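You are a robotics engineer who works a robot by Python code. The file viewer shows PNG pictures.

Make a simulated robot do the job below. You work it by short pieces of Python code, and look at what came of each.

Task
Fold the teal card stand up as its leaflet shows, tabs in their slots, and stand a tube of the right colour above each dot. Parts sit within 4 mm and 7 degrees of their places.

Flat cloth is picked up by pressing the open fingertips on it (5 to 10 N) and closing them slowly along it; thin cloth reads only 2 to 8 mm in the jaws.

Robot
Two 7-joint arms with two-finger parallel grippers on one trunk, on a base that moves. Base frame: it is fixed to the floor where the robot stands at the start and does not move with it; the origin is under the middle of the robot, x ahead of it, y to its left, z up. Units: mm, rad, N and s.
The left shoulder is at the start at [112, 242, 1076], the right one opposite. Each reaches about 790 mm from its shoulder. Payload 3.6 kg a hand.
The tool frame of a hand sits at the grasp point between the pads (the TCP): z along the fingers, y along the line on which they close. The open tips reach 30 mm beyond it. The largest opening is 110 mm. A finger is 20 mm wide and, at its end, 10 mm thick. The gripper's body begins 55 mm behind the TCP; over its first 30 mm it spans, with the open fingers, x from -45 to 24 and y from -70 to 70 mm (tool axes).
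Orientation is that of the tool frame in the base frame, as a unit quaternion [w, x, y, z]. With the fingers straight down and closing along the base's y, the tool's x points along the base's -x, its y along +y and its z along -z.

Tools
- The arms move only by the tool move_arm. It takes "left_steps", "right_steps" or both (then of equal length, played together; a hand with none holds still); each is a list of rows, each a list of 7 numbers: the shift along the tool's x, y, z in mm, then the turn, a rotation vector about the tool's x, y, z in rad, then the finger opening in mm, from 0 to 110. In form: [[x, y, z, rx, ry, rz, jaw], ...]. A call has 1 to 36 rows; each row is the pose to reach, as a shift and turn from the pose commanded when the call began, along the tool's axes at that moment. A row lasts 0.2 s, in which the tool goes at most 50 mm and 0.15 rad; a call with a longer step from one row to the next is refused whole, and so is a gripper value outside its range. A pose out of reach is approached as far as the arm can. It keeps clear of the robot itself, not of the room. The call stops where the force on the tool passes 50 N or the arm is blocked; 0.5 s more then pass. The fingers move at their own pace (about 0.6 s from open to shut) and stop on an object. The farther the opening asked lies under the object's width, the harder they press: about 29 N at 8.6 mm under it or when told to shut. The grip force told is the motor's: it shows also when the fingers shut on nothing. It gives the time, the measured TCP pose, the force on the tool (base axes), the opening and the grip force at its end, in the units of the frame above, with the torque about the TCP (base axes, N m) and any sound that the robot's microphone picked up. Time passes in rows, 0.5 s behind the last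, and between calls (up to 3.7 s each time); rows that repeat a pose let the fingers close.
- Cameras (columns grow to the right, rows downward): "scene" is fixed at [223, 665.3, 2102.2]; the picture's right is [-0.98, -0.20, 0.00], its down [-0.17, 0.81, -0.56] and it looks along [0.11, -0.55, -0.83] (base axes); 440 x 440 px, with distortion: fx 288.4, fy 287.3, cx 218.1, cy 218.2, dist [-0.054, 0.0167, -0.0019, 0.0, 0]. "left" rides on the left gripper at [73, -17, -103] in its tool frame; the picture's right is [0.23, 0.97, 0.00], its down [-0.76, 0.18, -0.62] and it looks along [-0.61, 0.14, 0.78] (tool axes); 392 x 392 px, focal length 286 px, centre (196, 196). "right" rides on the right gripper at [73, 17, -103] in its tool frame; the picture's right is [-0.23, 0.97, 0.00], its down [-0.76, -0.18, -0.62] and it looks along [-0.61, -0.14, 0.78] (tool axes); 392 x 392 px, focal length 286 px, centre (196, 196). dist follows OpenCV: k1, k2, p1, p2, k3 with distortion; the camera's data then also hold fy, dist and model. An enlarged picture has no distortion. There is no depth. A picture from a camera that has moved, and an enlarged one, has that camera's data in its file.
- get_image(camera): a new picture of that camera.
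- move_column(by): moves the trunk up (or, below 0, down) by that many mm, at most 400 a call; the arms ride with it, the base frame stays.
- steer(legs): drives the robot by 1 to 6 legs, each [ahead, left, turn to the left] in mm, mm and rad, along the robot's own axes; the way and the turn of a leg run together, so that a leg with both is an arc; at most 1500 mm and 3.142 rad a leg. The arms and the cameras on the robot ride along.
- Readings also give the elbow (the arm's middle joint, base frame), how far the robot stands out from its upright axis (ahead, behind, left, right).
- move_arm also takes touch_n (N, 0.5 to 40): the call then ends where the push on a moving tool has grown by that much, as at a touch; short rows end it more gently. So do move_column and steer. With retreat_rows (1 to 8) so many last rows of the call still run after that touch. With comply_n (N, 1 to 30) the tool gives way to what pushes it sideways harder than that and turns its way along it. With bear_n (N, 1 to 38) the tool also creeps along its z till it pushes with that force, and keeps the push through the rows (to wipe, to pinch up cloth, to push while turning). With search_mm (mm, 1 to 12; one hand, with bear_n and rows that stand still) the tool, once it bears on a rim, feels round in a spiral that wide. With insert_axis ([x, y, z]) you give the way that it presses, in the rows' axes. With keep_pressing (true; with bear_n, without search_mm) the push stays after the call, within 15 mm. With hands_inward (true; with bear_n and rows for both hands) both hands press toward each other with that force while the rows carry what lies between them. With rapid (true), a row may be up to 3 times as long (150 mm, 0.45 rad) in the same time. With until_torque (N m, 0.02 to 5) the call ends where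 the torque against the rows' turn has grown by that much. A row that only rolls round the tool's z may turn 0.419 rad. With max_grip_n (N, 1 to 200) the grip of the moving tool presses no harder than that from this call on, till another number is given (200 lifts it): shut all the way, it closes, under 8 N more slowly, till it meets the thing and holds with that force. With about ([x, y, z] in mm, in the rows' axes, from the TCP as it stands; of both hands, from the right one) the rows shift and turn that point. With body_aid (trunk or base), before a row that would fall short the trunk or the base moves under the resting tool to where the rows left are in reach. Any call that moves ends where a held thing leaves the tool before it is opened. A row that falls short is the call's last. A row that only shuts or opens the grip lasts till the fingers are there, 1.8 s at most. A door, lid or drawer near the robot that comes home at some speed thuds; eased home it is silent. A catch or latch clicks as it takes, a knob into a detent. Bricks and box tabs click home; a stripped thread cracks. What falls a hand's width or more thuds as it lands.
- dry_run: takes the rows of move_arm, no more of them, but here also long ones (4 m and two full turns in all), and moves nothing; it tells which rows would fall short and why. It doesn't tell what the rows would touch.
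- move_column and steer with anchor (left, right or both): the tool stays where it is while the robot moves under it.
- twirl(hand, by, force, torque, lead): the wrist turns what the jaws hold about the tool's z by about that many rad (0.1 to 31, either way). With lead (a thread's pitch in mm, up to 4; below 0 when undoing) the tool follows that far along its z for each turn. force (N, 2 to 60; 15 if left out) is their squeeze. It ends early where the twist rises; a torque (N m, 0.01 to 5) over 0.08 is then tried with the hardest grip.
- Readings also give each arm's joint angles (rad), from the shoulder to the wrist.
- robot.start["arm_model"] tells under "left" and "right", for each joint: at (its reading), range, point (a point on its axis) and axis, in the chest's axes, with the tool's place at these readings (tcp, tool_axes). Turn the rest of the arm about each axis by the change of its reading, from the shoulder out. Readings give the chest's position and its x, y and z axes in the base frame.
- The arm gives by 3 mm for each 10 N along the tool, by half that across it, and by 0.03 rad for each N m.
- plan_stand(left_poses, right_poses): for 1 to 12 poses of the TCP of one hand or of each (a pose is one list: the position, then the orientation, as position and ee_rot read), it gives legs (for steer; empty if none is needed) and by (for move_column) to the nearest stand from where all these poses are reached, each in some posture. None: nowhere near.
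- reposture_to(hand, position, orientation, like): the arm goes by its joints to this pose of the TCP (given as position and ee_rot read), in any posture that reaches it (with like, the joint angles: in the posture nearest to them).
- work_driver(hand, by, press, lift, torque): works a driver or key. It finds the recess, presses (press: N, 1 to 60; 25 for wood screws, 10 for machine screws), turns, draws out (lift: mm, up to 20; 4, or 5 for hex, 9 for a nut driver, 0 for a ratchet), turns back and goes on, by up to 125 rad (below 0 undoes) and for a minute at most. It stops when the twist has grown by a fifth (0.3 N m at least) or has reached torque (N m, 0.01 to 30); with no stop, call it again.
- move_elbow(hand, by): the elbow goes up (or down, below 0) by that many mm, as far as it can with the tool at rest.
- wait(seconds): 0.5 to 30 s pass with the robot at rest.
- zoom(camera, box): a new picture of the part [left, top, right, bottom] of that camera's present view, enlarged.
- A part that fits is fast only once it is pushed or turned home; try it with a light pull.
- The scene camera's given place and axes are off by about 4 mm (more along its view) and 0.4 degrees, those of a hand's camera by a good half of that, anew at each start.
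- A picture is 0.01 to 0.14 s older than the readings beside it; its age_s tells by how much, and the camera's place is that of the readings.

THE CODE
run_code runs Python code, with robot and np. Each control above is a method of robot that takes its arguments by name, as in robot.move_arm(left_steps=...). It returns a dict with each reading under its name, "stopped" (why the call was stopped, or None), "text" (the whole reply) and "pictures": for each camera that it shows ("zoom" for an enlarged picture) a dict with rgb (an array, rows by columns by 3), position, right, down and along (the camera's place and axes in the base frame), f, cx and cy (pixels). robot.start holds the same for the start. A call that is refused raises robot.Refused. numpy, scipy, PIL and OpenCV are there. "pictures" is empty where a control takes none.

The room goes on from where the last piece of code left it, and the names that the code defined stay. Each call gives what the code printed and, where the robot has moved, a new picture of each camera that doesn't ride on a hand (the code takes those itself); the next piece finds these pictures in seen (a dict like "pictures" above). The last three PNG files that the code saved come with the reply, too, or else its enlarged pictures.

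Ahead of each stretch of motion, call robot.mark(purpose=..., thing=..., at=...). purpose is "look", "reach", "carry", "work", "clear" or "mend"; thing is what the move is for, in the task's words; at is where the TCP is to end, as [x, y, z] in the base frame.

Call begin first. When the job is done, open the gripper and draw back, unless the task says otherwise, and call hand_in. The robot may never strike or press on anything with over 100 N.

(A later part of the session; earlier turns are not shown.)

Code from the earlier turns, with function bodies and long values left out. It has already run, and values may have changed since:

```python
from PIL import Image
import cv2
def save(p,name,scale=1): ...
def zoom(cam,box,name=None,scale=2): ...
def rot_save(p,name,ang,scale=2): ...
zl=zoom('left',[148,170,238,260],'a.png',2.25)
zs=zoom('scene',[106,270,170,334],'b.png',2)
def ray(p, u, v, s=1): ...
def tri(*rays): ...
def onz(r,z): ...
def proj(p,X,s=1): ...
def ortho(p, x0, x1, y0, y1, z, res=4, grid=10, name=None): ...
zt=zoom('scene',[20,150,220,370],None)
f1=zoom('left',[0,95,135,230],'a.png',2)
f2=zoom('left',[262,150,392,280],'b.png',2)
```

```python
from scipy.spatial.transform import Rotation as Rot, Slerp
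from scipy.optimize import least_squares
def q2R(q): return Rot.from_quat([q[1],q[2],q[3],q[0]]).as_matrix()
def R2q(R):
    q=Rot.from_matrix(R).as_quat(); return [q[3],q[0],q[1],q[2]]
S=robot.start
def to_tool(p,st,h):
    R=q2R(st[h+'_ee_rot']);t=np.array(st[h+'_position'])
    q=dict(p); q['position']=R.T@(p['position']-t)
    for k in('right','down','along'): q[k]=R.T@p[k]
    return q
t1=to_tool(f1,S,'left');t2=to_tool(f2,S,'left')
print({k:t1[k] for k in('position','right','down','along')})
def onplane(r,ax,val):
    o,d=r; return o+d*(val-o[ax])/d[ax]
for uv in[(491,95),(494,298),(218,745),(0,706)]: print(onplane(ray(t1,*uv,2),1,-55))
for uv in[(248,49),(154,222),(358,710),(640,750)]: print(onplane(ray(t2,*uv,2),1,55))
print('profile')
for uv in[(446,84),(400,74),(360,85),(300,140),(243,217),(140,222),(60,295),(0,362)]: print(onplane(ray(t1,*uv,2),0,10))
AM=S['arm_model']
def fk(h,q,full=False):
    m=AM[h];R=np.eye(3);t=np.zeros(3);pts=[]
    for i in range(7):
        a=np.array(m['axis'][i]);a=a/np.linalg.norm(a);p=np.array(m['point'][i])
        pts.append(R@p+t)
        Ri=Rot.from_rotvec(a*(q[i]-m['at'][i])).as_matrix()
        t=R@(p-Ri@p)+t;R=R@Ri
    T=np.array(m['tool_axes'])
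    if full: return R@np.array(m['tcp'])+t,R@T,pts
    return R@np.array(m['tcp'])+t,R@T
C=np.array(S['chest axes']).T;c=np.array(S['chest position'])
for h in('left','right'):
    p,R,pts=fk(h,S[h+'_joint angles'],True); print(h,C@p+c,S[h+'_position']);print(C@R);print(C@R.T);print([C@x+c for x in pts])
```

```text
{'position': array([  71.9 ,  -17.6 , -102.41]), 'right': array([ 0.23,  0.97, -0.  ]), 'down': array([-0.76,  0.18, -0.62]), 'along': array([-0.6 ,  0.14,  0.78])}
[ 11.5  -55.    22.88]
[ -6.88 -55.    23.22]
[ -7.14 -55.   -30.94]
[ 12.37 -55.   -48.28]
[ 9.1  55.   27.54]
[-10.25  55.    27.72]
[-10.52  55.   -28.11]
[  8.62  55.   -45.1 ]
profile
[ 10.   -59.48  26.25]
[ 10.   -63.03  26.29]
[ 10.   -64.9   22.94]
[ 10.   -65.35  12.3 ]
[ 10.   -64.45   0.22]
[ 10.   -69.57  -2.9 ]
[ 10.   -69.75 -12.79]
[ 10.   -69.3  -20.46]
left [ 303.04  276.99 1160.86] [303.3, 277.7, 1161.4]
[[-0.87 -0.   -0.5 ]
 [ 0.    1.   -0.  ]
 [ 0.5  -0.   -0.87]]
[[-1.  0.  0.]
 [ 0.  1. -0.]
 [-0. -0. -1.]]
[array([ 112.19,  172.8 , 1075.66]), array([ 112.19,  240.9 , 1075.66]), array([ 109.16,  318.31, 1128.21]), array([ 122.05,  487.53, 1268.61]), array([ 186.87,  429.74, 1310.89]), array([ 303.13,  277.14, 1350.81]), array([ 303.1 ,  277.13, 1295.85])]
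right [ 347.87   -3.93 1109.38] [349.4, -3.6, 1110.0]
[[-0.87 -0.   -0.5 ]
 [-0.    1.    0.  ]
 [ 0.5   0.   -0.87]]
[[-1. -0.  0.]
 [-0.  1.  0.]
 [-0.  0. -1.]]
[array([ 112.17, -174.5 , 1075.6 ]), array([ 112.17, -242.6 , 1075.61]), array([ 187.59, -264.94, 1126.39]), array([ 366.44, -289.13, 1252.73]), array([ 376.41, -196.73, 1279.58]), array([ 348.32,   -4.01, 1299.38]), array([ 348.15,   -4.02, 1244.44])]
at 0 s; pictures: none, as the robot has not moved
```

```python
def fk(h,q,full=False):
    m=AM[h];R=np.eye(3);t=np.zeros(3);pts=[]
    for i in range(7):
        a=np.array(m['axis'][i]);a=a/np.linalg.norm(a);p=np.array(m['point'][i])
        pts.append(R@p+t)
        Ri=Rot.from_rotvec(a*(q[i]-m['at'][i])).as_matrix()
        t=R@(p-Ri@p)+t;R=R@Ri
    T=np.array(m['tool_axes']).T
    if full: return R@np.array(m['tcp'])+t,R@T,pts
    return R@np.array(m['tcp'])+t,R@T
def ik(h,P,R,c,C,q0):
    lo,hi=np.array(AM[h]['range']).T
    q0=np.clip(q0,lo+1e-3,hi-1e-3)
    def f(q):
        p,r=fk(h,q)
        return np.r_[(C@p+c-P)/10,Rot.from_matrix((C@r).T@R).as_rotvec()*30,(q-q0)*0.05]
    s=least_squares(f,q0,bounds=(lo,hi));return s.x,np.linalg.norm(s.fun[:6])
def Rx(a):return Rot.from_euler('x',a,degrees=True).as_matrix()
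def Ry(a):return Rot.from_euler('y',a,degrees=True).as_matrix()
def Rz(a):return Rot.from_euler('z',a,degrees=True).as_matrix()
RD=np.diag([-1.,1,-1]); RF=Rz(90)@RD
RH=Rx(-55)@RF; print(RF,RH)
b=np.array([170,330,0])
for P in[(685,400,875),(636,408,875),(556,408,875)]:
    q,e=ik('left',np.array(P),RH,c+b,C,np.array([0.3,1.2,0.5,1.8,-1,1.5,-1]));print('L',q,round(e,3),C@fk('left',q,True)[2][3]+c+b)
for P,R in[((712,335,885),Ry(6)@RF),((600,335,890),RF),((755,125,1010),RF),((598,380,1010),RF)]:
    q,e=ik('right',np.array(P),R,c+b,C,np.array([2.0,0.2,-1.4,1.2,-1.6,1.7,2]));print('R',q,round(e,3),C@fk('right',q,True)[2][3]+c+b)
r=robot.plan_stand(left_poses=[[685,400,875]+R2q(RH),[556,408,875]+R2q(RH)],right_poses=[[720,335,885]+R2q(Ry(6)@RF),[755,125,1010]+R2q(RF),[598,380,1010]+R2q(RF)])
print(r['text'])
```

```text
[[-0. -1.  0.]
 [-1.  0.  0.]
 [ 0.  0. -1.]] [[-0.   -1.    0.  ]
 [-0.57  0.   -0.82]
 [ 0.82 -0.   -0.57]]
L [ 0.96  0.58 -0.66  1.83 -2.01  1.52 -1.2 ] 0.0 [474.21 726.51 883.12]
L [ 0.84  0.66 -0.6   2.03 -2.03  1.5  -1.11] 0.0 [442.46 748.11 873.01]
L [ 0.64  0.74 -0.53  2.34 -2.1   1.47 -0.95] 0.0 [393.94 769.25 860.43]
R [ 1.96  0.1  -1.77  1.3  -1.85  1.77  2.18] 0.0 [ 593.61   83.28 1109.95]
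R [ 1.96  0.22 -1.69  1.87 -2.01  1.74  2.67] 0.0 [ 590.77   47.53 1112.62]
R [ 2.25  0.59 -1.83  1.44 -1.87  1.96  1.74] 0.0 [ 536.1   -63.32 1180.48]
R [ 2.22  0.08 -1.58  1.66 -1.79  1.89  2.54] 0.0 [ 572.52   91.73 1193.4 ]
legs: [[225.0, 225.0, 0.0], [0.0, 0.0, 0.262]]
by: 0.0
at 0 s; pictures: scene
```

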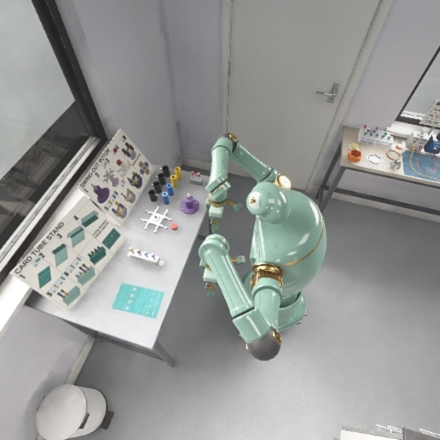

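```python
robot.mark(purpose='reach',thing='teal card stand',at=[529,376,1110])
st=robot.steer(legs=[[180,380,0]]); print(st['text'])
pl=robot.get_image(camera='left')['pictures']['left']; save(pl,'a.png',2)
pr=robot.get_image(camera='right')['pictures']['right']; save(pr,'b.png',2)
```

```text
clock: 2.9
left_position: [483.1, 657.6, 1161.7]
left_ee_rot: [0.001, -0.001, 1.0, 0.0]
left_ft_force: [-0.6, 0.4, 0.4]
left_wrist_torque: [0.03, -0.02, 0.04]
left_width: 110.0
left_grasp_force: 0.1
left_joint angles: [0.319, 2.168, 0.763, 2.152, -1.393, 2.22, -3.011]
left_elbow: [302.4, 866.7, 1263.2]
right_position: [527.3, 376.8, 1110.0]
right_ee_rot: [-0.001, -0.001, 1.0, 0.0]
right_ft_force: [-0.7, 0.1, 0.0]
right_wrist_torque: [0.01, -0.02, 0.01]
right_width: 110.1
right_grasp_force: 0.1
right_joint angles: [2.424, 0.239, -1.398, 1.871, -1.616, 2.058, -2.117]
right_elbow: [546.7, 91.7, 1254.7]
trunk travel left (down, up): [-194.0, 569.0]
robot x, y, heading: [181.3, 380.0, 0.002]
stands out: [436.0, 309.0, 564.0, 344.0]
chest position: [272.9, 379.3, 1081.9]
chest axes: [[0.9662, 0.0014, -0.258], [-0.0013, 1.0, 0.0005], [0.258, -0.0002, 0.9662]]
at 3 s; pictures: scene, a.png, b.png
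```

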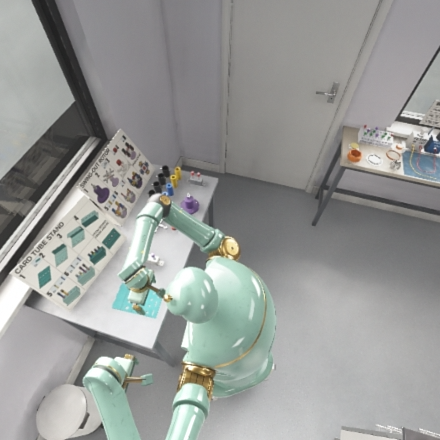

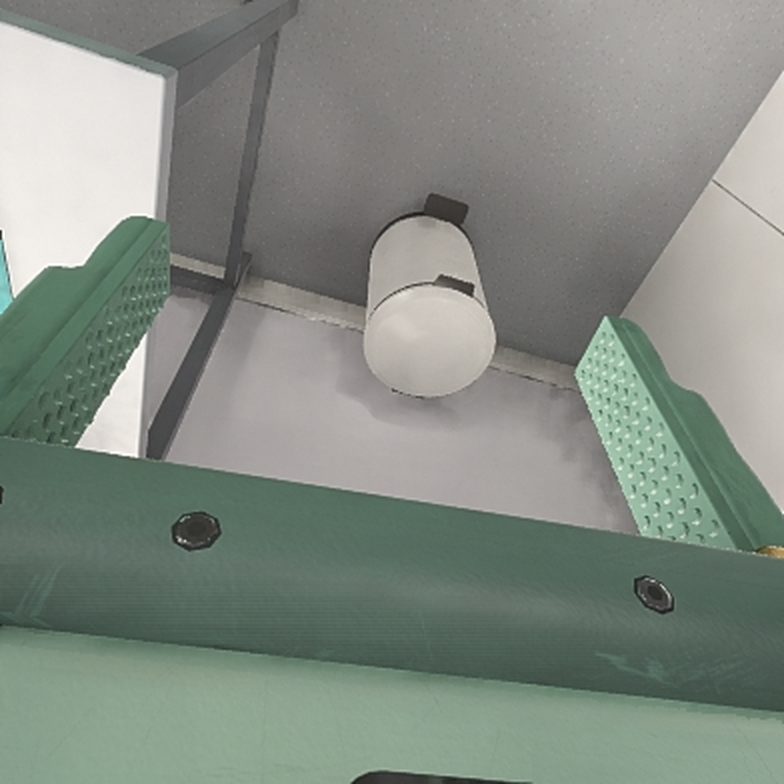

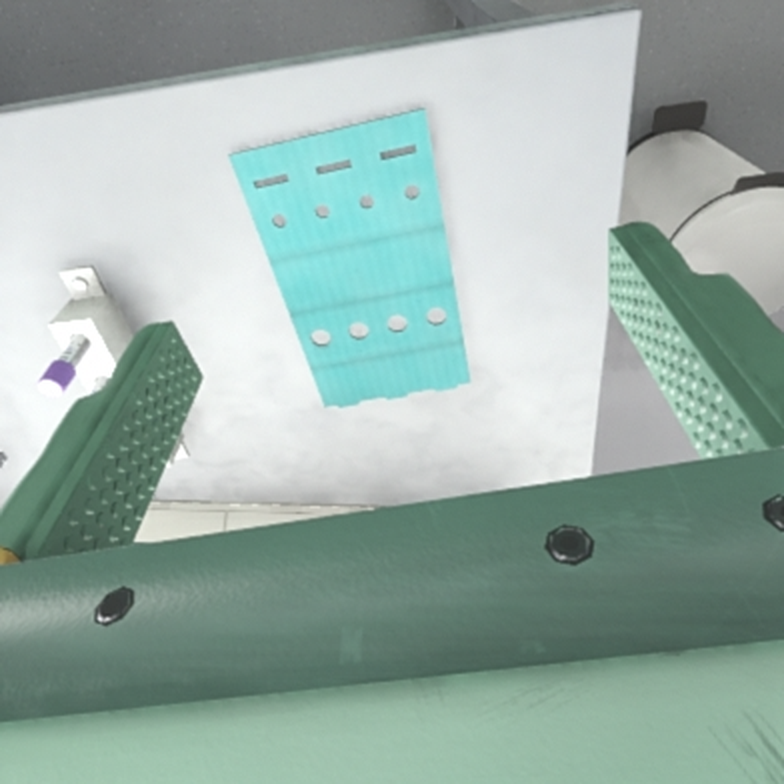

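```python
st1=st
zr=zoom('right',[95,48,255,208],'a.png',2.25)
ortho(zr,520,790,250,420,850,name='b.png')
f3=zoom('right',[40,140,140,240],None); f4=zoom('right',[292,100,392,200],None)
Image.fromarray(np.hstack([f3['rgb'],f4['rgb']])).resize((392*4,392*2),Image.LANCZOS).save('c.png')
print({k:to_tool(zr,st,'right')[k] for k in('position','right','down','along')})
print({k:to_tool(pl,st,'left')[k] for k in('position','right','down','along')})
zrack1=zoom('right',[5,122,105,222],None)
```

```text
{'position': array([  71.77,   17.04, -101.36]), 'right': array([-0.23,  0.97, -0.  ]), 'down': array([-0.76, -0.18, -0.62]), 'along': array([-0.61, -0.14,  0.78])}
{'position': array([  73.33,  -17.25, -103.05]), 'right': array([0.23, 0.97, 0.  ]), 'down': array([-0.76,  0.18, -0.62]), 'along': array([-0.61,  0.14,  0.78])}
at 3 s; pictures: a.png, b.png, c.png
```

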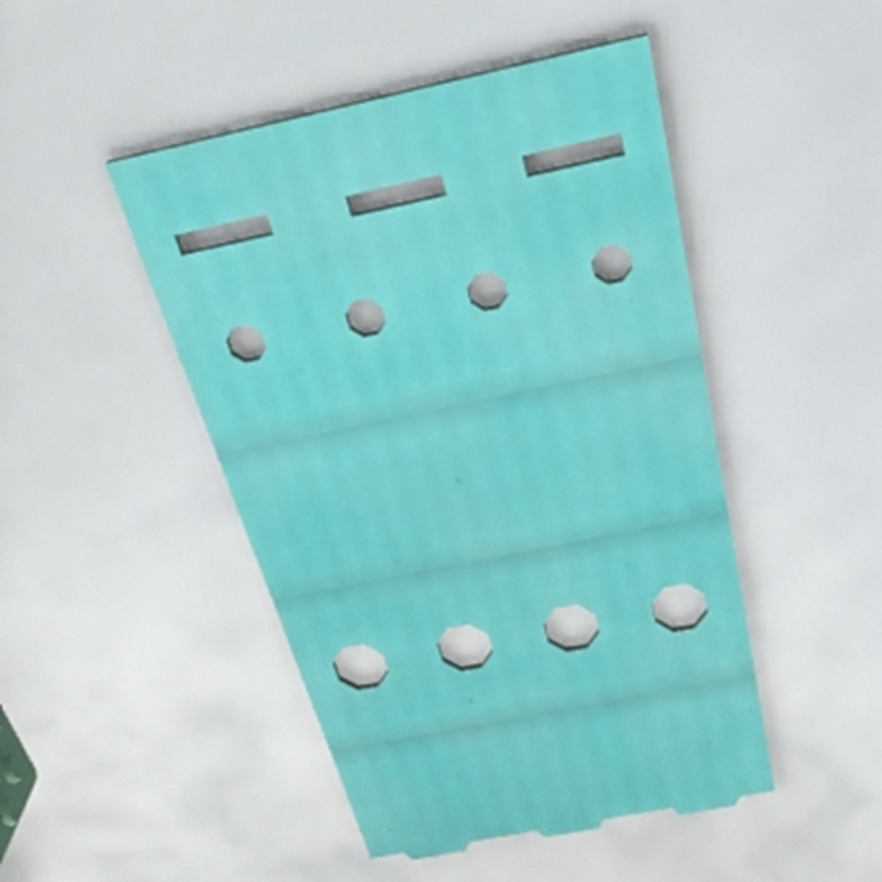

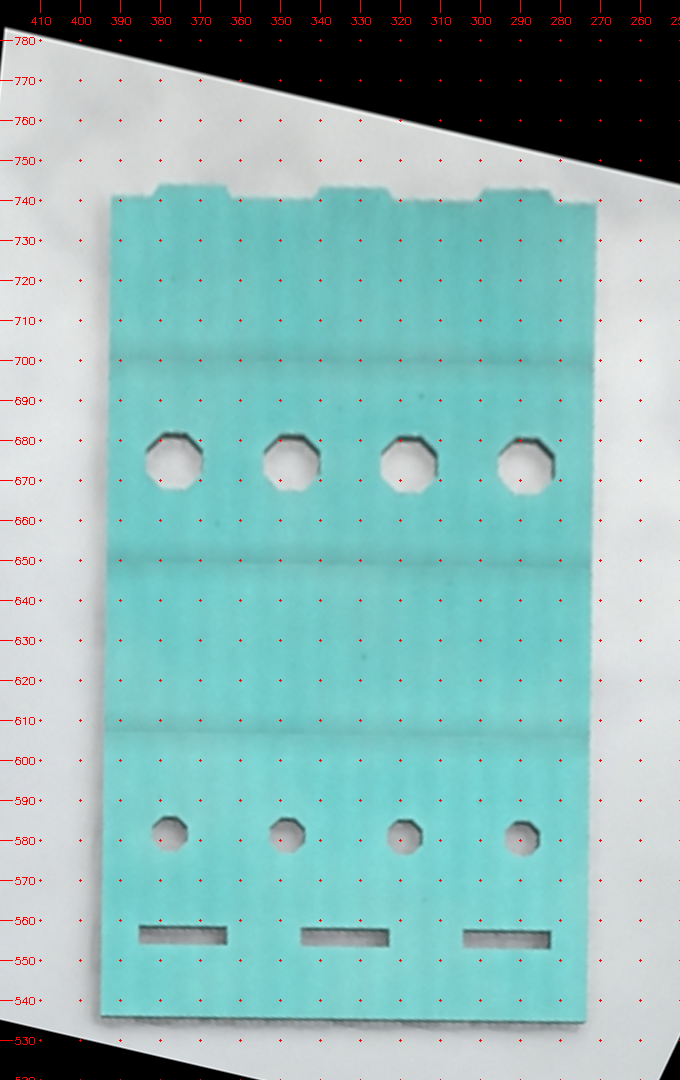

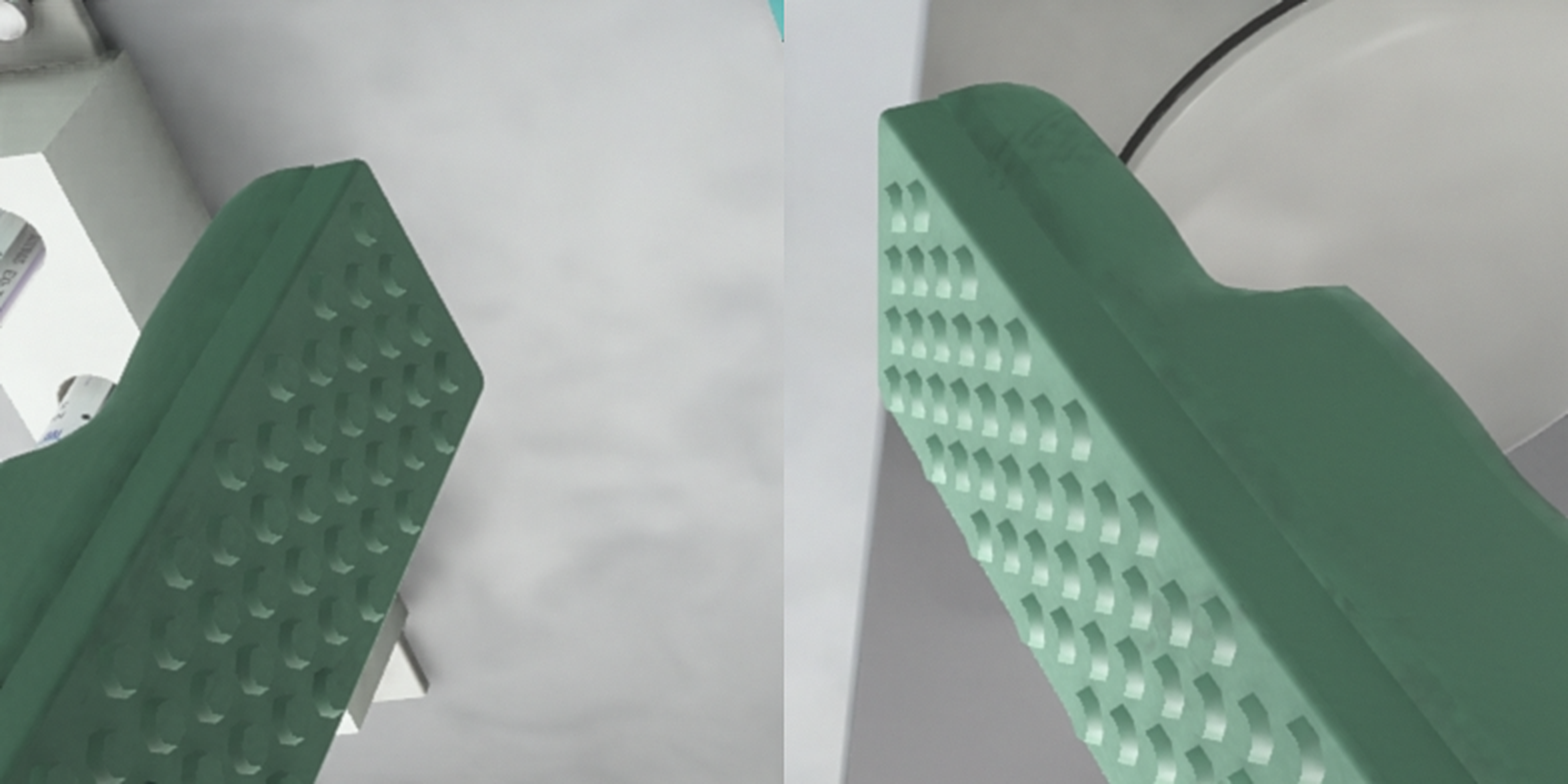

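```python
r=robot.get_image(camera='right'); print([k for k in r.keys()])
r=robot.zoom(camera='right',box=[0,0,100,100]); print([k for k in r.keys()])
CMD={}
def sync(st,hands=('left','right')):
    for h in hands:
        j=CMD[h][2] if h in CMD else min(110,st[h+'_width'])
        CMD[h]=(np.array(st[h+'_position'],float),q2R(st[h+'_ee_rot']),j)
sync(st)
def rows_of(h,poses):
    P0,R0,_=CMD[h]
    return [[float(v) for v in np.r_[R0.T@(np.array(P)-P0),Rot.from_matrix(R0.T@R).as_rotvec(),j]] for P,R,j in poses]
def brief(st,hands=('left','right')):
    print('t',st['clock'],'stopped:',st['stopped'],[(k,st[k]) for k in st if 'sound' in k or 'heard' in k])
    for h in hands: print(' ',h,st[h+'_position'],st[h+'_ee_rot'],'F',st[h+'_ft_force'],'T',st[h+'_wrist_torque'],'w',st[h+'_width'],'g',st[h+'_grasp_force'])
def go(left=None,right=None,dry=False,quiet=False,**kw):
    global st
    a={}
    if left is not None:a['left_steps']=rows_of('left',left)
    if right is not None:a['right_steps']=rows_of('right',right)
    if dry:
        r=robot.dry_run(**a);print(r['text']);return r
    st=robot.move_arm(**a,**kw)
    for h,p in(('left',left),('right',right)):
        if p is None: continue
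        CMD[h]=(np.array(p[-1][0],float),p[-1][1],p[-1][2])
        if st['stopped'] or 'bear_n' in kw or 'comply_n' in kw: sync(st,[h])
    if not quiet: brief(st)
    return st
def ease(n,k=0.25):
    # trapezoid speed profile
    t=(np.arange(n)+.5)/n; v=np.minimum(1,np.minimum(t,1-t)/k); return np.cumsum(v)/v.sum()
def bez(pts,s):
    p=[np.array(x,float) for x in pts]
    while len(p)>1:p=[(1-s)*a+s*b for a,b in zip(p[:-1],p[1:])]
    return p[0]
def path(h,pts,R=None,j=None,n=8,start=None,k=0.25):
    P0,R0,j0=start or CMD[h]
    R=R0 if R is None else R; j=j0 if j is None else j
    rv=Rot.from_matrix(R0.T@R).as_rotvec()
    return [(bez([P0]+list(pts),s),R0@Rot.from_rotvec(rv*s).as_matrix(),j) for s in ease(n,k)]
HP=np.array([-10,0,30.])
def hold_tcp(p,R=None): return np.array(p,float)-(RH if R is None else R)@HP
def far_tcp(p,R,w): return np.array(p,float)-R@np.array([0,-w/2,30.])
RA=Ry(3.5)@RF
n=36
Lp=path('left',[(620,520,1020),hold_tcp((662,372,880))],RH,0,n)
P0,R0,_=CMD['right'];P1=far_tcp((755,333,895),RA,110)
Rp=[(bez([P0,(690,340,1080),P1],s),Ry(3.5*s)@Rz(-270*s)@RD,110) for s in ease(n,0.11)]
print(max(np.linalg.norm(Rot.from_matrix(a[1].T@b[1]).as_rotvec()) for a,b in zip(Rp[:-1],Rp[1:])))
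print(np.array(rows_of('right',Rp))[20:28])
go(Lp,Rp,dry=True);
```

```text
['stopped', 'text', 'taken', 'pictures']
['stopped', 'text', '3.92 times; it has an f, cx and cy of its own', 'pictures']
0.14708878749065357
[[-140.13  -33.47   78.22    0.05    0.01    2.8   110.  ]
 [-144.56  -34.64   84.72    0.05    0.01    2.95  110.  ]
 [-148.7   -35.76   91.45    0.06    0.      3.09  110.  ]
 [-152.55  -36.81   98.41   -0.06    0.     -3.04  110.  ]
 [-156.1   -37.81  105.62   -0.06    0.01   -2.89  110.  ]
 [-159.36  -38.75  113.06   -0.06    0.01   -2.75  110.  ]
 [-162.33  -39.63  120.74   -0.06    0.02   -2.6   110.  ]
 [-165.    -40.45  128.66   -0.06    0.02   -2.45  110.  ]]
right hand would fall short: row 24, 25, 26, 27, 28, 29, 30, 31, 32, 33, 34, 35, 36 (row 24: joint 7 at its end (1 is at the shoulder); short by 3.0 mm and 2.461 rad; another posture of the arm reaches the last pose; with body_aid the robot looks for a place from which the rows are in reach)
at 3 s; pictures: scene, 032_zoom.png
```

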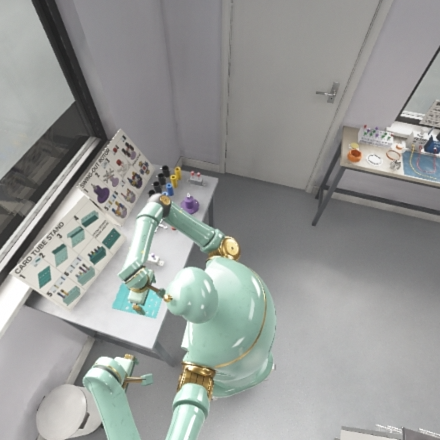

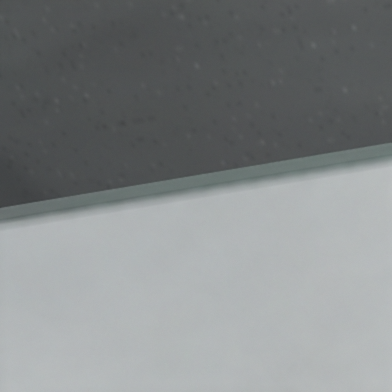

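```python
def rows_of(h,poses):
    P0,R0,_=CMD[h];out=[];prev=np.zeros(3)
    for P,R,j in poses:
        rv=Rot.from_matrix(R0.T@R).as_rotvec();a=np.linalg.norm(rv)
        if a>1e-6:
            alt=rv*(a-2*np.pi)/a
            if np.linalg.norm(alt-prev)<np.linalg.norm(rv-prev):rv=alt
        prev=rv
        out.append([float(v) for v in np.r_[R0.T@(np.array(P)-P0),rv,j]])
    return out
go(Lp,Rp,dry=True);
L2=Lp[1::2]+[(hold_tcp((662,372,850)),RH,0)]*3+[(hold_tcp((618,388,850)),RH,0)]*2+[(hold_tcp((538,388,850)),RH,0)]*2
R2=Rp[1::2]+[(far_tcp(p,RA,w),RA,w) for p,w in[((745,333,848),110),((700,333,870),110),((680,333,875),110),((705,333,850),110),((635,333,880),110),((655,333,850),110),((608,333,870),55)]]
go(L2,R2,dry=True);
```

```text
every row is in reach
every row is in reach
at 3 s; pictures: scene
```

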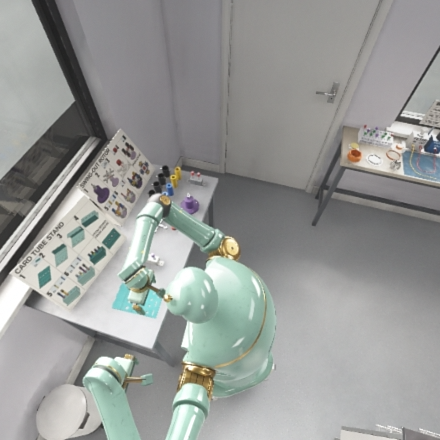

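```python
robot.mark(purpose='reach',thing='teal card stand',at=[float(v) for v in Rp[-1][0]])
go(Lp,Rp); print(st['text']); print(CMD['left'][0],CMD['right'][0])
def look(a='a.png',b='b.png'):
    global pl,pr
    pl=robot.get_image(camera='left')['pictures']['left']; pr=robot.get_image(camera='right')['pictures']['right']
    if a: save(pl,a,2.25)
    if b: save(pr,b,2.25)
look(); st2=st; pl2=pl; pr2=pr
```

```text
t 11.0 stopped: None []
  left [660.7, 392.9, 903.9] [0.328, 0.628, -0.626, 0.325] F [0.4, -0.2, -0.7] T [0.0, 0.03, 0.0] w 0.0 g 20.8
  right [701.4, 333.7, 927.2] [-0.02, -0.705, 0.708, 0.021] F [0.9, 0.2, 0.3] T [0.02, 0.02, -0.01] w 110.1 g 0.0
clock: 11.0
left_position: [660.7, 392.9, 903.9]
left_ee_rot: [0.328, 0.628, -0.626, 0.325]
left_ft_force: [0.4, -0.2, -0.7]
left_wrist_torque: [0.0, 0.03, 0.0]
left_width: 0.0
left_grasp_force: 20.8
left_joint angles: [-0.958, 2.548, 0.923, 1.967, -0.391, 0.34, -1.403]
left_elbow: [551.5, 774.9, 1153.5]
right_position: [701.4, 333.7, 927.2]
right_ee_rot: [-0.02, -0.705, 0.708, 0.021]
right_ft_force: [0.9, 0.2, 0.3]
right_wrist_torque: [0.02, 0.02, -0.01]
right_width: 110.1
right_grasp_force: 0.0
right_joint angles: [1.822, 0.309, -1.424, 1.571, -2.269, 2.149, 2.098]
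right_elbow: [594.1, 71.6, 1081.0]
left joints allow a turn about the tool's z of: [2.094, -4.538]
right joints allow a turn about the tool's z of: [1.222, -5.236]
trunk travel left (down, up): [-194.0, 569.0]
robot x, y, heading: [181.2, 379.7, 0.002]
stands out: [597.0, 309.0, 471.0, 373.0]
chest position: [273.3, 379.6, 1081.9]
chest axes: [[0.966, 0.0013, -0.2584], [-0.0014, 1.0, -0.0001], [0.2584, 0.0004, 0.966]]
[662.   390.84 905.4 ] [701.93 333.   928.3 ]
at 11 s; pictures: scene, a.png, b.png
```

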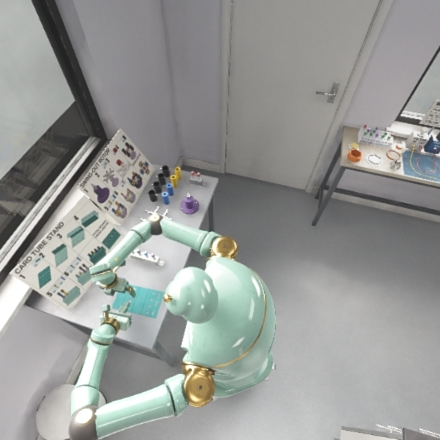

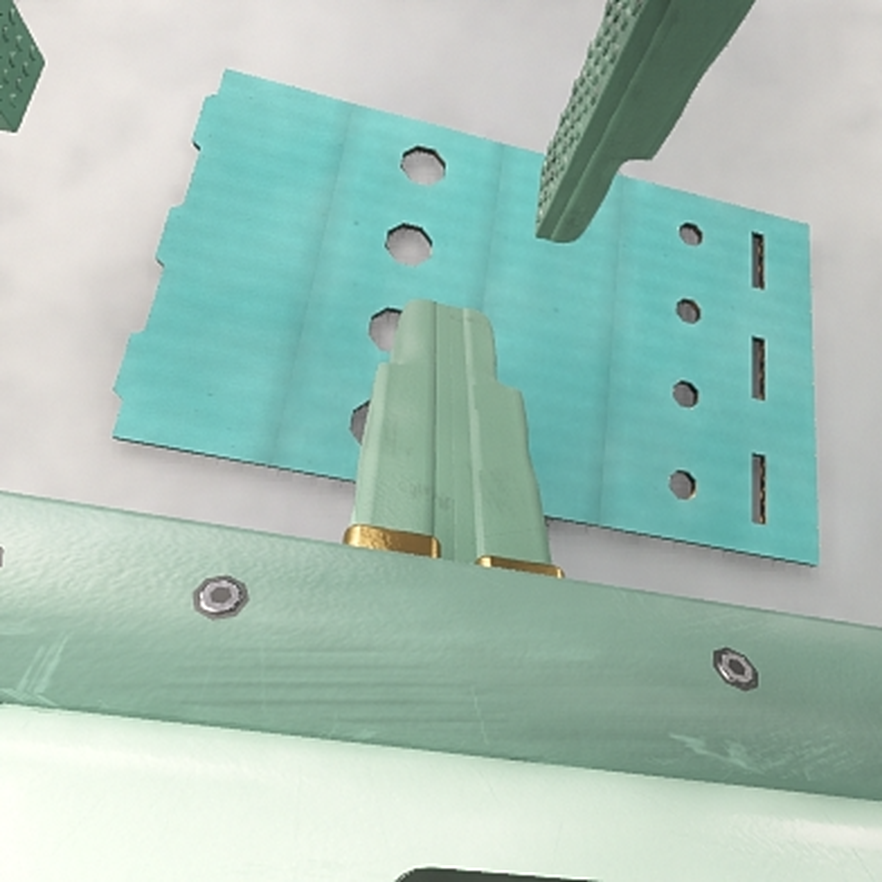

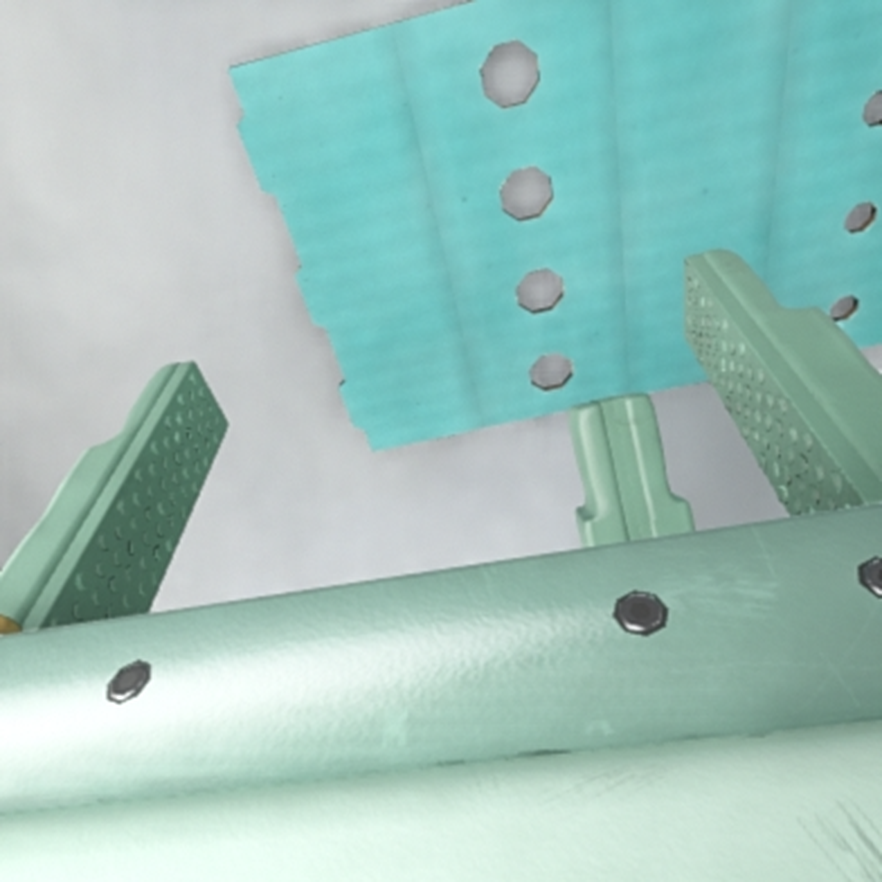

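```python
a=ortho(pl,520,760,260,410,850,name='a.png'); b=ortho(pr,520,760,260,410,850,name='b.png')
for h,p in(('left',pl),('right',pr)):
    print({k:np.round(to_tool(p,st,h)[k],4).tolist() for k in('position','right','down','along')},p['position'])
print(robot.get_image(camera='left')['text'])
ortho(zl,520,760,260,410,850,name='c.png');
```

```text
{'position': [74.9144, -17.9133, -102.5788], 'right': [0.2282, 0.9736, -0.0008], 'down': [-0.7602, 0.1776, -0.6248], 'along': [-0.6082, 0.1433, 0.7807]} [ 679.2  434.  1024. ]
{'position': [74.3018, 14.6609, -104.4216], 'right': [-0.227, 0.9739, -0.0033], 'down': [-0.7621, -0.1798, -0.622], 'along': [-0.6064, -0.1386, 0.7831]} [ 692.5  259.3 1032.2]
taken
at 11 s; pictures: a.png, b.png, c.png
```

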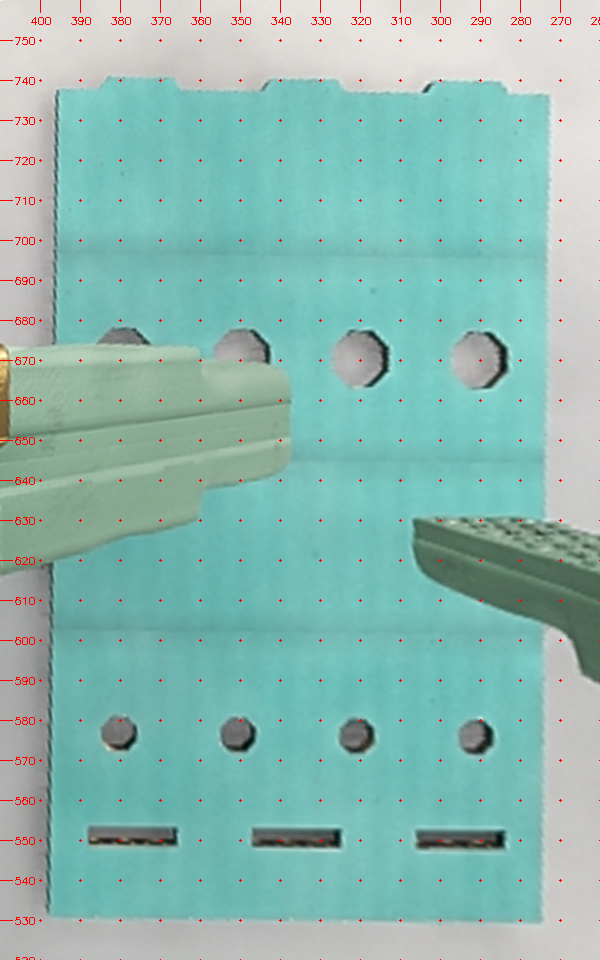

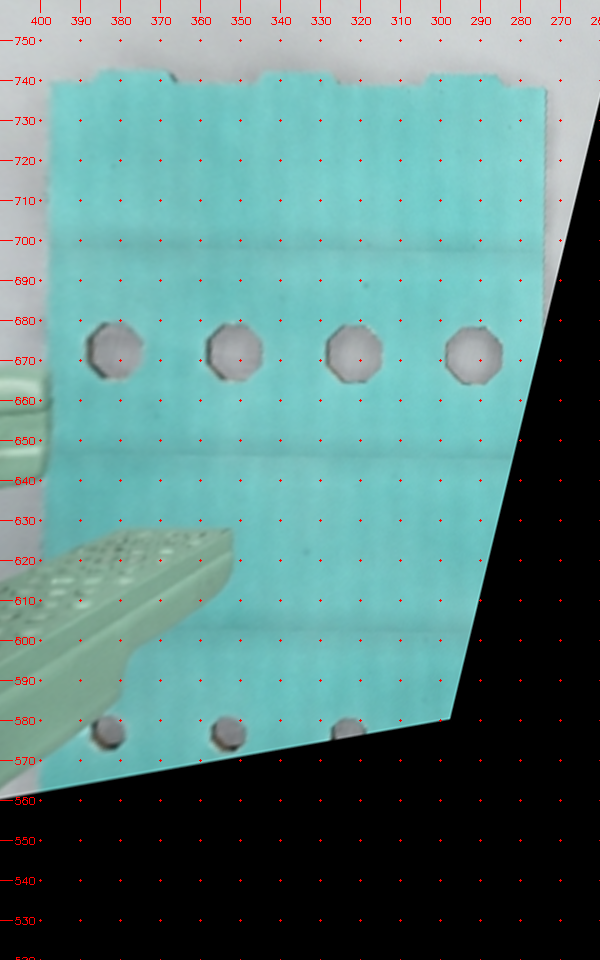

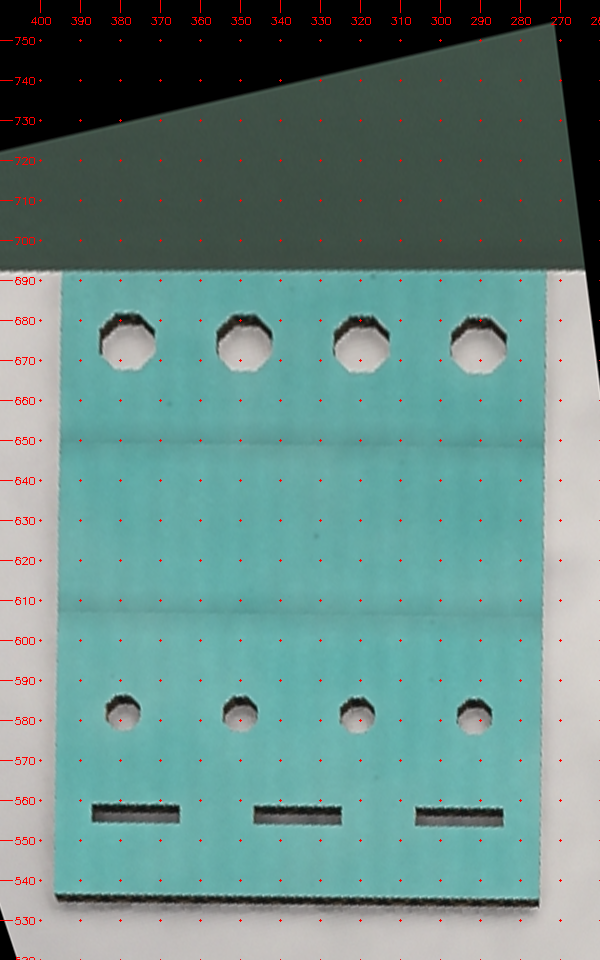

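```python
from scipy import ndimage as ndi
def tealness(im):
    im=im.astype(float); return (im[...,1]-im[...,0])
def blobs(p,z=850,box=(520,790,250,420),res=6):
    im=ortho(p,*box,z,res=res,grid=0); t=tealness(im); thr=np.percentile(t[t>40],50)/2
    lab,n=ndi.label(t<thr); out=[]
    for i in range(1,n+1):
        m=lab==i;a=m.sum()/res**2
        if 40<a<220:
            r,c_=ndi.center_of_mass(m); out.append((box[1]-(r+.5)/res,box[3]-(c_+.5)/res,a))
    return out
views=[('left',zl,850),('right',zr,850),('left',pl2,850),('right',pr2,850),('scene',zs,850)]
model={}
for i,v in enumerate((-43.95,-14.65,14.65,43.95)): model['s%d'%i]=(46.2,v); model['h%d'%i]=(139.2,v)
for i,v in enumerate((-40.5,0,40.5)): model['t%d'%i]=(21,v)
obs=[]
for vi,(cam,p,z) in enumerate(views):
    B=blobs(p,z); off=np.array([534,334]) if cam!='scene' else np.array([548,337])
    for x,y,a in B:
        k=min(model,key=lambda k:np.linalg.norm(np.array(model[k])+off-(x,y)))
        exp={'s':62,'h':165,'t':103}[k[0]]
        ok=np.linalg.norm(np.array(model[k])+off-(x,y))<7 and abs(a/exp-1)<0.2
        print(vi,k,round(x,2),round(y,2),round(a),ok,end=' | ')
        if ok: obs.append((vi,k,proj(p,(x,y,z))))
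    print()
```

```text
0 h3 674.55 378.22 166 True | 0 h2 674.15 348.95 166 True | 0 h1 673.91 319.63 166 True | 0 h0 673.64 290.3 169 True | 0 s3 581.79 379.34 65 True | 0 s2 581.47 350.05 64 True | 0 s1 581.1 320.72 64 True | 0 s0 580.76 291.4 63 True | 0 t2 556.59 375.95 101 True | 0 t1 556.15 335.66 103 True | 0 t0 555.69 295.33 103 True | 
1 h3 674.7 376.42 161 True | 1 h2 674.22 347.08 161 True | 1 h1 673.78 317.77 159 True | 1 h0 673.43 288.4 161 True | 1 s3 581.44 377.56 61 True | 1 s2 581.07 348.22 59 True | 1 s1 580.65 318.86 58 True | 1 s0 580.26 289.5 58 True | 1 t2 556.09 374.26 96 True | 1 t1 555.55 333.8 98 True | 1 t0 555.04 293.43 96 True | 
2 h1 670.21 319.99 161 True | 2 h0 669.91 290.17 163 True | 2 s3 576.46 380.38 67 True | 2 s2 576.27 350.57 61 True | 2 s1 575.76 320.7 60 True | 2 s0 575.53 291.11 59 True | 2 t2 550.68 377.14 110 True | 2 t1 550.24 335.92 107 True | 2 t0 549.79 295.17 104 True | 
3 h3 672.16 381.45 168 True | 3 h2 671.74 351.47 168 True | 3 h1 671.44 321.52 168 True | 3 h0 671.06 291.53 169 True | 3 h3 646.42 409.78 97 False | 3 s2 576.25 352.98 64 True | 
4 h3 687.25 380.44 160 True | 4 h2 686.89 351.21 160 True | 4 h1 686.66 322.04 161 True | 4 h0 686.42 292.76 162 True | 4 s3 594.21 381.49 62 True | 4 s2 593.95 352.26 59 True | 4 s1 593.69 323.07 59 True | 4 s0 593.42 293.86 58 True | 4 t2 568.99 378.16 97 True | 4 t1 568.6 337.89 100 True | 4 t0 568.29 297.83 98 True |
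at 11 s; pictures: none, as the robot has not moved
```

```python
def camR(p):
    M=np.array([p['right'],p['down'],p['along']]).T;u,_,v=np.linalg.svd(M);return u@v
def corr(p,e,dw=np.zeros(6)):
    M=camR(p);q=dict(p);q['position']=p['position']+M@e[:3]+dw[:3]
    M=Rot.from_rotvec(dw[3:]).as_matrix()@M@Rot.from_rotvec(e[3:]).as_matrix()
    q['right'],q['down'],q['along']=M.T;return q
def nominal(h,p):
    s=-1 if h=='left' else 1;q=dict(p)
    q['position']=np.array([73.04,s*17.03,-103.]);ra=np.array([73.04,s*17.03,0])/75
    q['along']=-0.6225*ra+np.array([0,0,0.7826]);q['down']=-0.7826*ra+np.array([0,0,-0.6225]);q['right']=np.cross(q['down'],q['along']);return q
pads=[('left',f1,(492,94),(1,-55)),('left',f1,(494,299),(-1,-55)),('left',f2,(248,47),(1,55)),('left',f2,(153,222),(-1,55)),
('right',f3,(363,157),(1,-55)),('right',f3,(486,380),(-1,-55)),('right',f4,(879-784,111),(1,55)),('right',f4,(878-784,386),(-1,55))]
def unpack(x): return x[:4],x[4:10],{'left':x[10:16],'right':x[16:22],'scene':x[22:28]},x[28:52].reshape(4,6),x[52:54]
def res(x):
    cp,g,E,DW,pd=unpack(x);r=[]
    for vi,k,uv in obs:
        cam,p,_=views[vi];i=int(k[1])
        m={'s':(46.2,(i-1.5)*g[0]),'h':(46.2+g[1],(i-1.5)*g[0]),'t':(46.2-g[2],(i-1)*g[3])}[k[0]]
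        X=cp[:3]+Rz(cp[3])@np.array([m[0],m[1],g[4] if k[0]=='h' else 0])
        q=corr(p,E[cam],DW[vi] if vi<4 else np.zeros(6))
        r+=list((proj(q,X)-uv)*np.linalg.norm(X-p['position'])/p['f']/0.1)
    for h,p,uv,(sx,y) in pads:
        r+=list((proj(corr(nominal(h,p),E[h]),(sx*pd[0],y,pd[1]),2)-uv)/2*150/p['f']/0.2)
    for h in E:
        k=1 if h=='scene' else .55
        r+=list(E[h][:3]/(k*np.array([3,3,5])))+list(E[h][3:]/(k*0.006))
    r+=list((DW[:,:3]/0.8).ravel())+list((DW[:,3:]/0.002).ravel())+[g[5],g[4]/0.5,(pd[0]-10)/1,(pd[1]-30)/1]
    return np.array(r)
x0=np.r_[534,334,852,-0.6,29.3,93,25.2,40.5,0,0,np.zeros(42),10,30]
s=least_squares(res,x0);cp,g,E,DW,pd=unpack(s.x)
print(cp,g,pd,s.cost*2,len(s.fun));print({k:(v[:3],np.degrees(v[3:])) for k,v in E.items()});print(DW[:,:3]);print(np.sqrt(np.diag(np.linalg.inv(s.jac.T@s.jac)))[:10])
```

```text
[532.83 335.91 851.6   -0.63] [28.98 91.96 24.96 39.88 -0.18 -0.  ] [ 9.51 28.96] 37.155259043232604 156
{'left': (array([ 0.33, -1.06,  3.56]), array([ 0.02, -0.02, -0.04])), 'right': (array([ 1.53, -2.31,  3.34]), array([ 0.  , -0.1 , -0.13])), 'scene': (array([-0.15, -0.3 ,  6.14]), array([-0.08,  0.52, -0.22]))}
[[ 0.12  0.14  0.15]
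 [-0.48  0.5   0.63]
 [ 0.57 -0.54 -0.05]
 [-0.23  0.01 -0.58]]
[0.49 0.49 0.85 0.08 0.05 0.17 0.06 0.08 0.14 1.  ]
at 11 s; pictures: none, as the robot has not moved
```

```python
def tipL(st): return np.array(st['left_position'])+q2R(st['left_ee_rot'])@HP
def tipR(st): return np.array(st['right_position'])+q2R(st['right_ee_rot'])@np.array([0,-st['right_width']/2,30.])
def tips(): print('  tipL',tipL(st),'tipR',tipR(st))
robot.mark(purpose='reach',thing='teal card stand',at=[float(v) for v in hold_tcp((659,373,852))])
go(path('left',[hold_tcp((660,372,857))],n=6),path('right',[far_tcp((746,334,856),RA,110)],n=6));tips()
DOWNL=[float(v) for v in RH.T@np.array([0,0,-1.])]
try:
    go([CMD['left']]*6,bear_n=18,insert_axis=DOWNL,keep_pressing=True);tips();print(st['text'])
except robot.Refused as e: print('refused',e)
look()
```

```text
t 12.5 stopped: None []
  left [659.5, 390.7, 883.0] [0.328, 0.628, -0.626, 0.325] F [-0.8, -0.5, 0.9] T [0.01, 0.04, 0.02] w 0.0 g 20.5
  right [693.6, 334.2, 888.8] [-0.022, -0.706, 0.707, 0.022] F [0.6, -0.4, -0.2] T [0.03, -0.02, -0.01] w 110.1 g 0.0
  tipL [659.38 371.85 857.61] tipR [746.68 334.12 855.43]
t 13.9 stopped: None []
  left [660.1, 391.5, 877.3] [-0.332, -0.623, 0.626, -0.332] F [-0.9, 0.8, 15.3] T [-0.31, -0.01, 0.02] w 0.0 g 20.7
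  right [691.8, 333.2, 888.6] [-0.021, -0.706, 0.707, 0.02] F [-0.6, -0.3, -0.1] T [0.01, -0.01, 0.02] w 110.1 g 0.0
  tipL [660.08 372.22 852.23] tipR [745.02 333.08 855.46]
clock: 13.9
left_position: [660.1, 391.5, 877.3]
left_ee_rot: [-0.332, -0.623, 0.626, -0.332]
left_ft_force: [-0.9, 0.8, 15.3]
left_mean force: [-0.09, -0.27, 13.72]
left_still pressing with: 18
left_wrist_torque: [-0.31, -0.01, 0.02]
left_width: 0.0
left_grasp_force: 20.7
left_joint angles: [-1.059, 2.541, 0.944, 1.946, -0.41, 0.305, -1.45]
left_elbow: [557.0, 778.7, 1124.6]
right_position: [691.8, 333.2, 888.6]
right_ee_rot: [-0.021, -0.706, 0.707, 0.02]
right_ft_force: [-0.6, -0.3, -0.1]
right_mean force: [-0.14, 0.14, -0.02]
right_wrist_torque: [0.01, -0.01, 0.02]
right_width: 110.1
right_grasp_force: 0.0
right_joint angles: [1.737, 0.323, -1.44, 1.621, -2.309, 2.087, 2.157]
right_elbow: [596.6, 67.8, 1050.7]
left joints allow a turn about the tool's z of: [1.92, -4.538]
trunk travel left (down, up): [-194.0, 569.0]
robot x, y, heading: [181.2, 379.7, 0.002]
stands out: [587.0, 309.0, 473.0, 376.0]
chest position: [271.2, 379.9, 1082.2]
chest axes: [[0.9663, 0.0014, -0.2573], [-0.0014, 1.0, -0.0001], [0.2573, 0.0005, 0.9663]]
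at 14 s; pictures: scene, a.png, b.png
```

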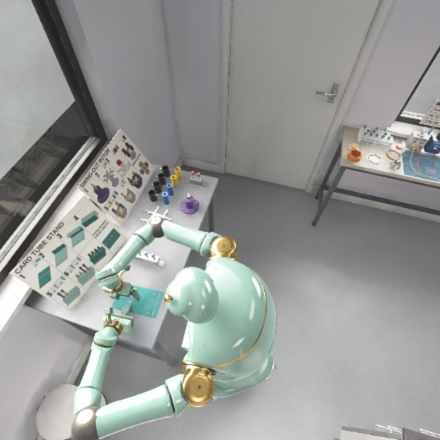

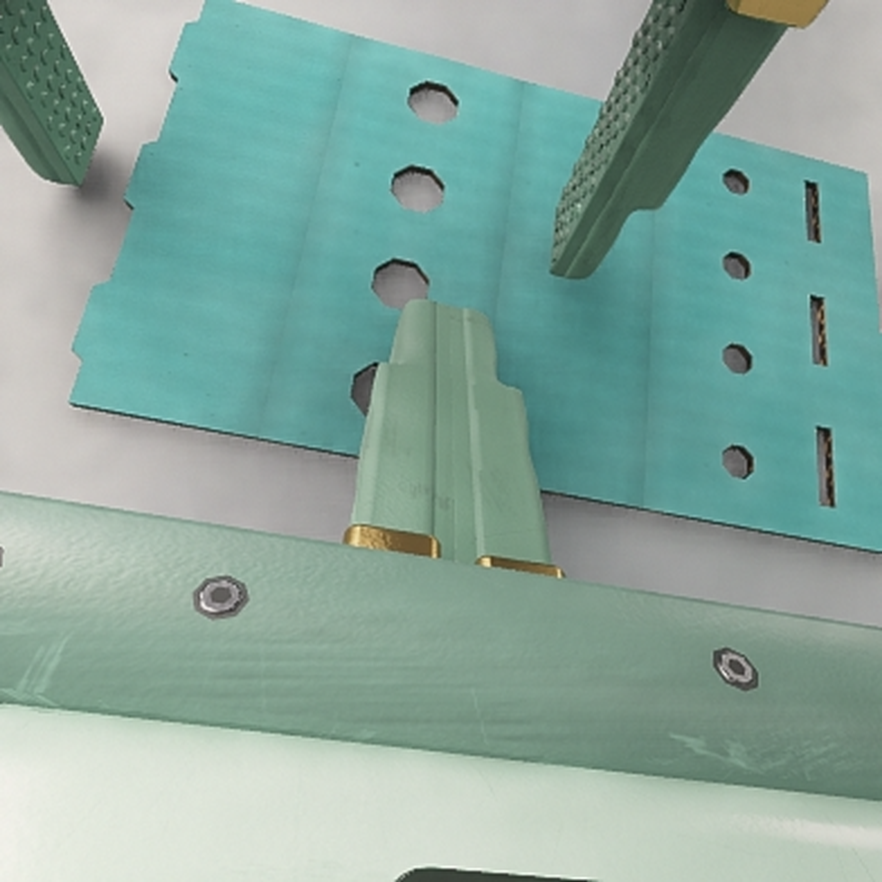

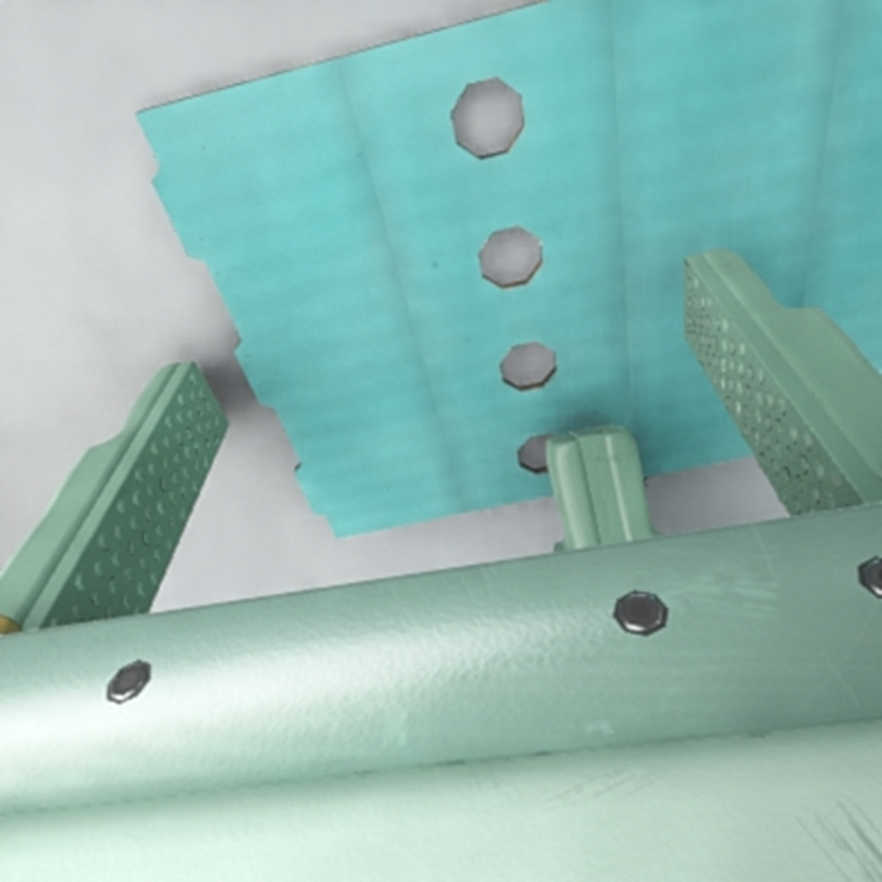

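```python
def line(h,d,n,R=None,j=None):
    P0,R0,j0=CMD[h];R=R0 if R is None else R
    rv=Rot.from_matrix(R0.T@R).as_rotvec()
    return [(P0+np.array(d,float)*(i+1)/n,R0@Rot.from_rotvec(rv*(i+1)/n).as_matrix(),j0 if j is None else j) for i in range(n)]
RA=Rz(-0.63)@Ry(3.5)@RF
robot.mark(purpose='reach',thing='teal card stand',at=[float(v) for v in far_tcp((741,334,849),RA,110)])
go(right=line('right',(-4,0,-5),3,RA)+[(far_tcp((742,334,851-0.5*i),RA,110),RA,110) for i in range(1,11)],touch_n=2);tips();print(st['text'])
look()
ortho(corr(pr,E['right']),690,770,290,380,851.6,res=10,name='b.png');
```

```text
t 15.9 stopped: stopped in row 7 (right hand): the force on the tool changed by as much as was asked; the commanded pose now lies on the row's line, as far along as the tool got []
  left [659.6, 391.7, 877.3] [-0.331, -0.623, 0.625, -0.333] F [0.6, 0.2, 18.0] T [-0.36, -0.01, -0.03] w 0.0 g 20.8
  right [689.5, 334.2, 883.3] [-0.019, -0.702, 0.711, 0.02] F [0.0, -0.6, 0.6] T [0.05, -0.02, 0.01] w 110.1 g 0.0
  tipL [659.67 372.41 852.24] tipR [742.81 333.55 850.31]
clock: 15.9
left_position: [659.6, 391.7, 877.3]
left_ee_rot: [-0.331, -0.623, 0.625, -0.333]
left_ft_force: [0.6, 0.2, 18.0]
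left_still pressing with: 18
left_wrist_torque: [-0.36, -0.01, -0.03]
left_width: 0.0
left_grasp_force: 20.8
left_joint angles: [-1.059, 2.539, 0.942, 1.948, -0.41, 0.304, -1.45]
left_elbow: [556.9, 779.1, 1128.5]
right_position: [689.5, 334.2, 883.3]
right_ee_rot: [-0.019, -0.702, 0.711, 0.02]
right_ft_force: [0.0, -0.6, 0.6]
right_wrist_torque: [0.05, -0.02, 0.01]
right_width: 110.1
right_grasp_force: 0.0
right_joint angles: [1.721, 0.326, -1.44, 1.641, -2.32, 2.08, 2.185]
right_elbow: [593.1, 66.4, 1045.8]
right joints allow a turn about the tool's z of: [1.047, -5.236]
trunk travel left (down, up): [-195.0, 569.0]
robot x, y, heading: [181.2, 379.7, 0.002]
stands out: [583.0, 309.0, 473.0, 376.0]
chest position: [271.2, 379.8, 1082.2]
chest axes: [[0.9663, 0.0014, -0.2573], [-0.0014, 1.0, 0.0], [0.2573, 0.0004, 0.9663]]
stopped in row 7 (right hand): the force on the tool changed by as much as was asked; the commanded pose now lies on the row's line, as far along as the tool got
at 16 s; pictures: scene, a.png, b.png
```

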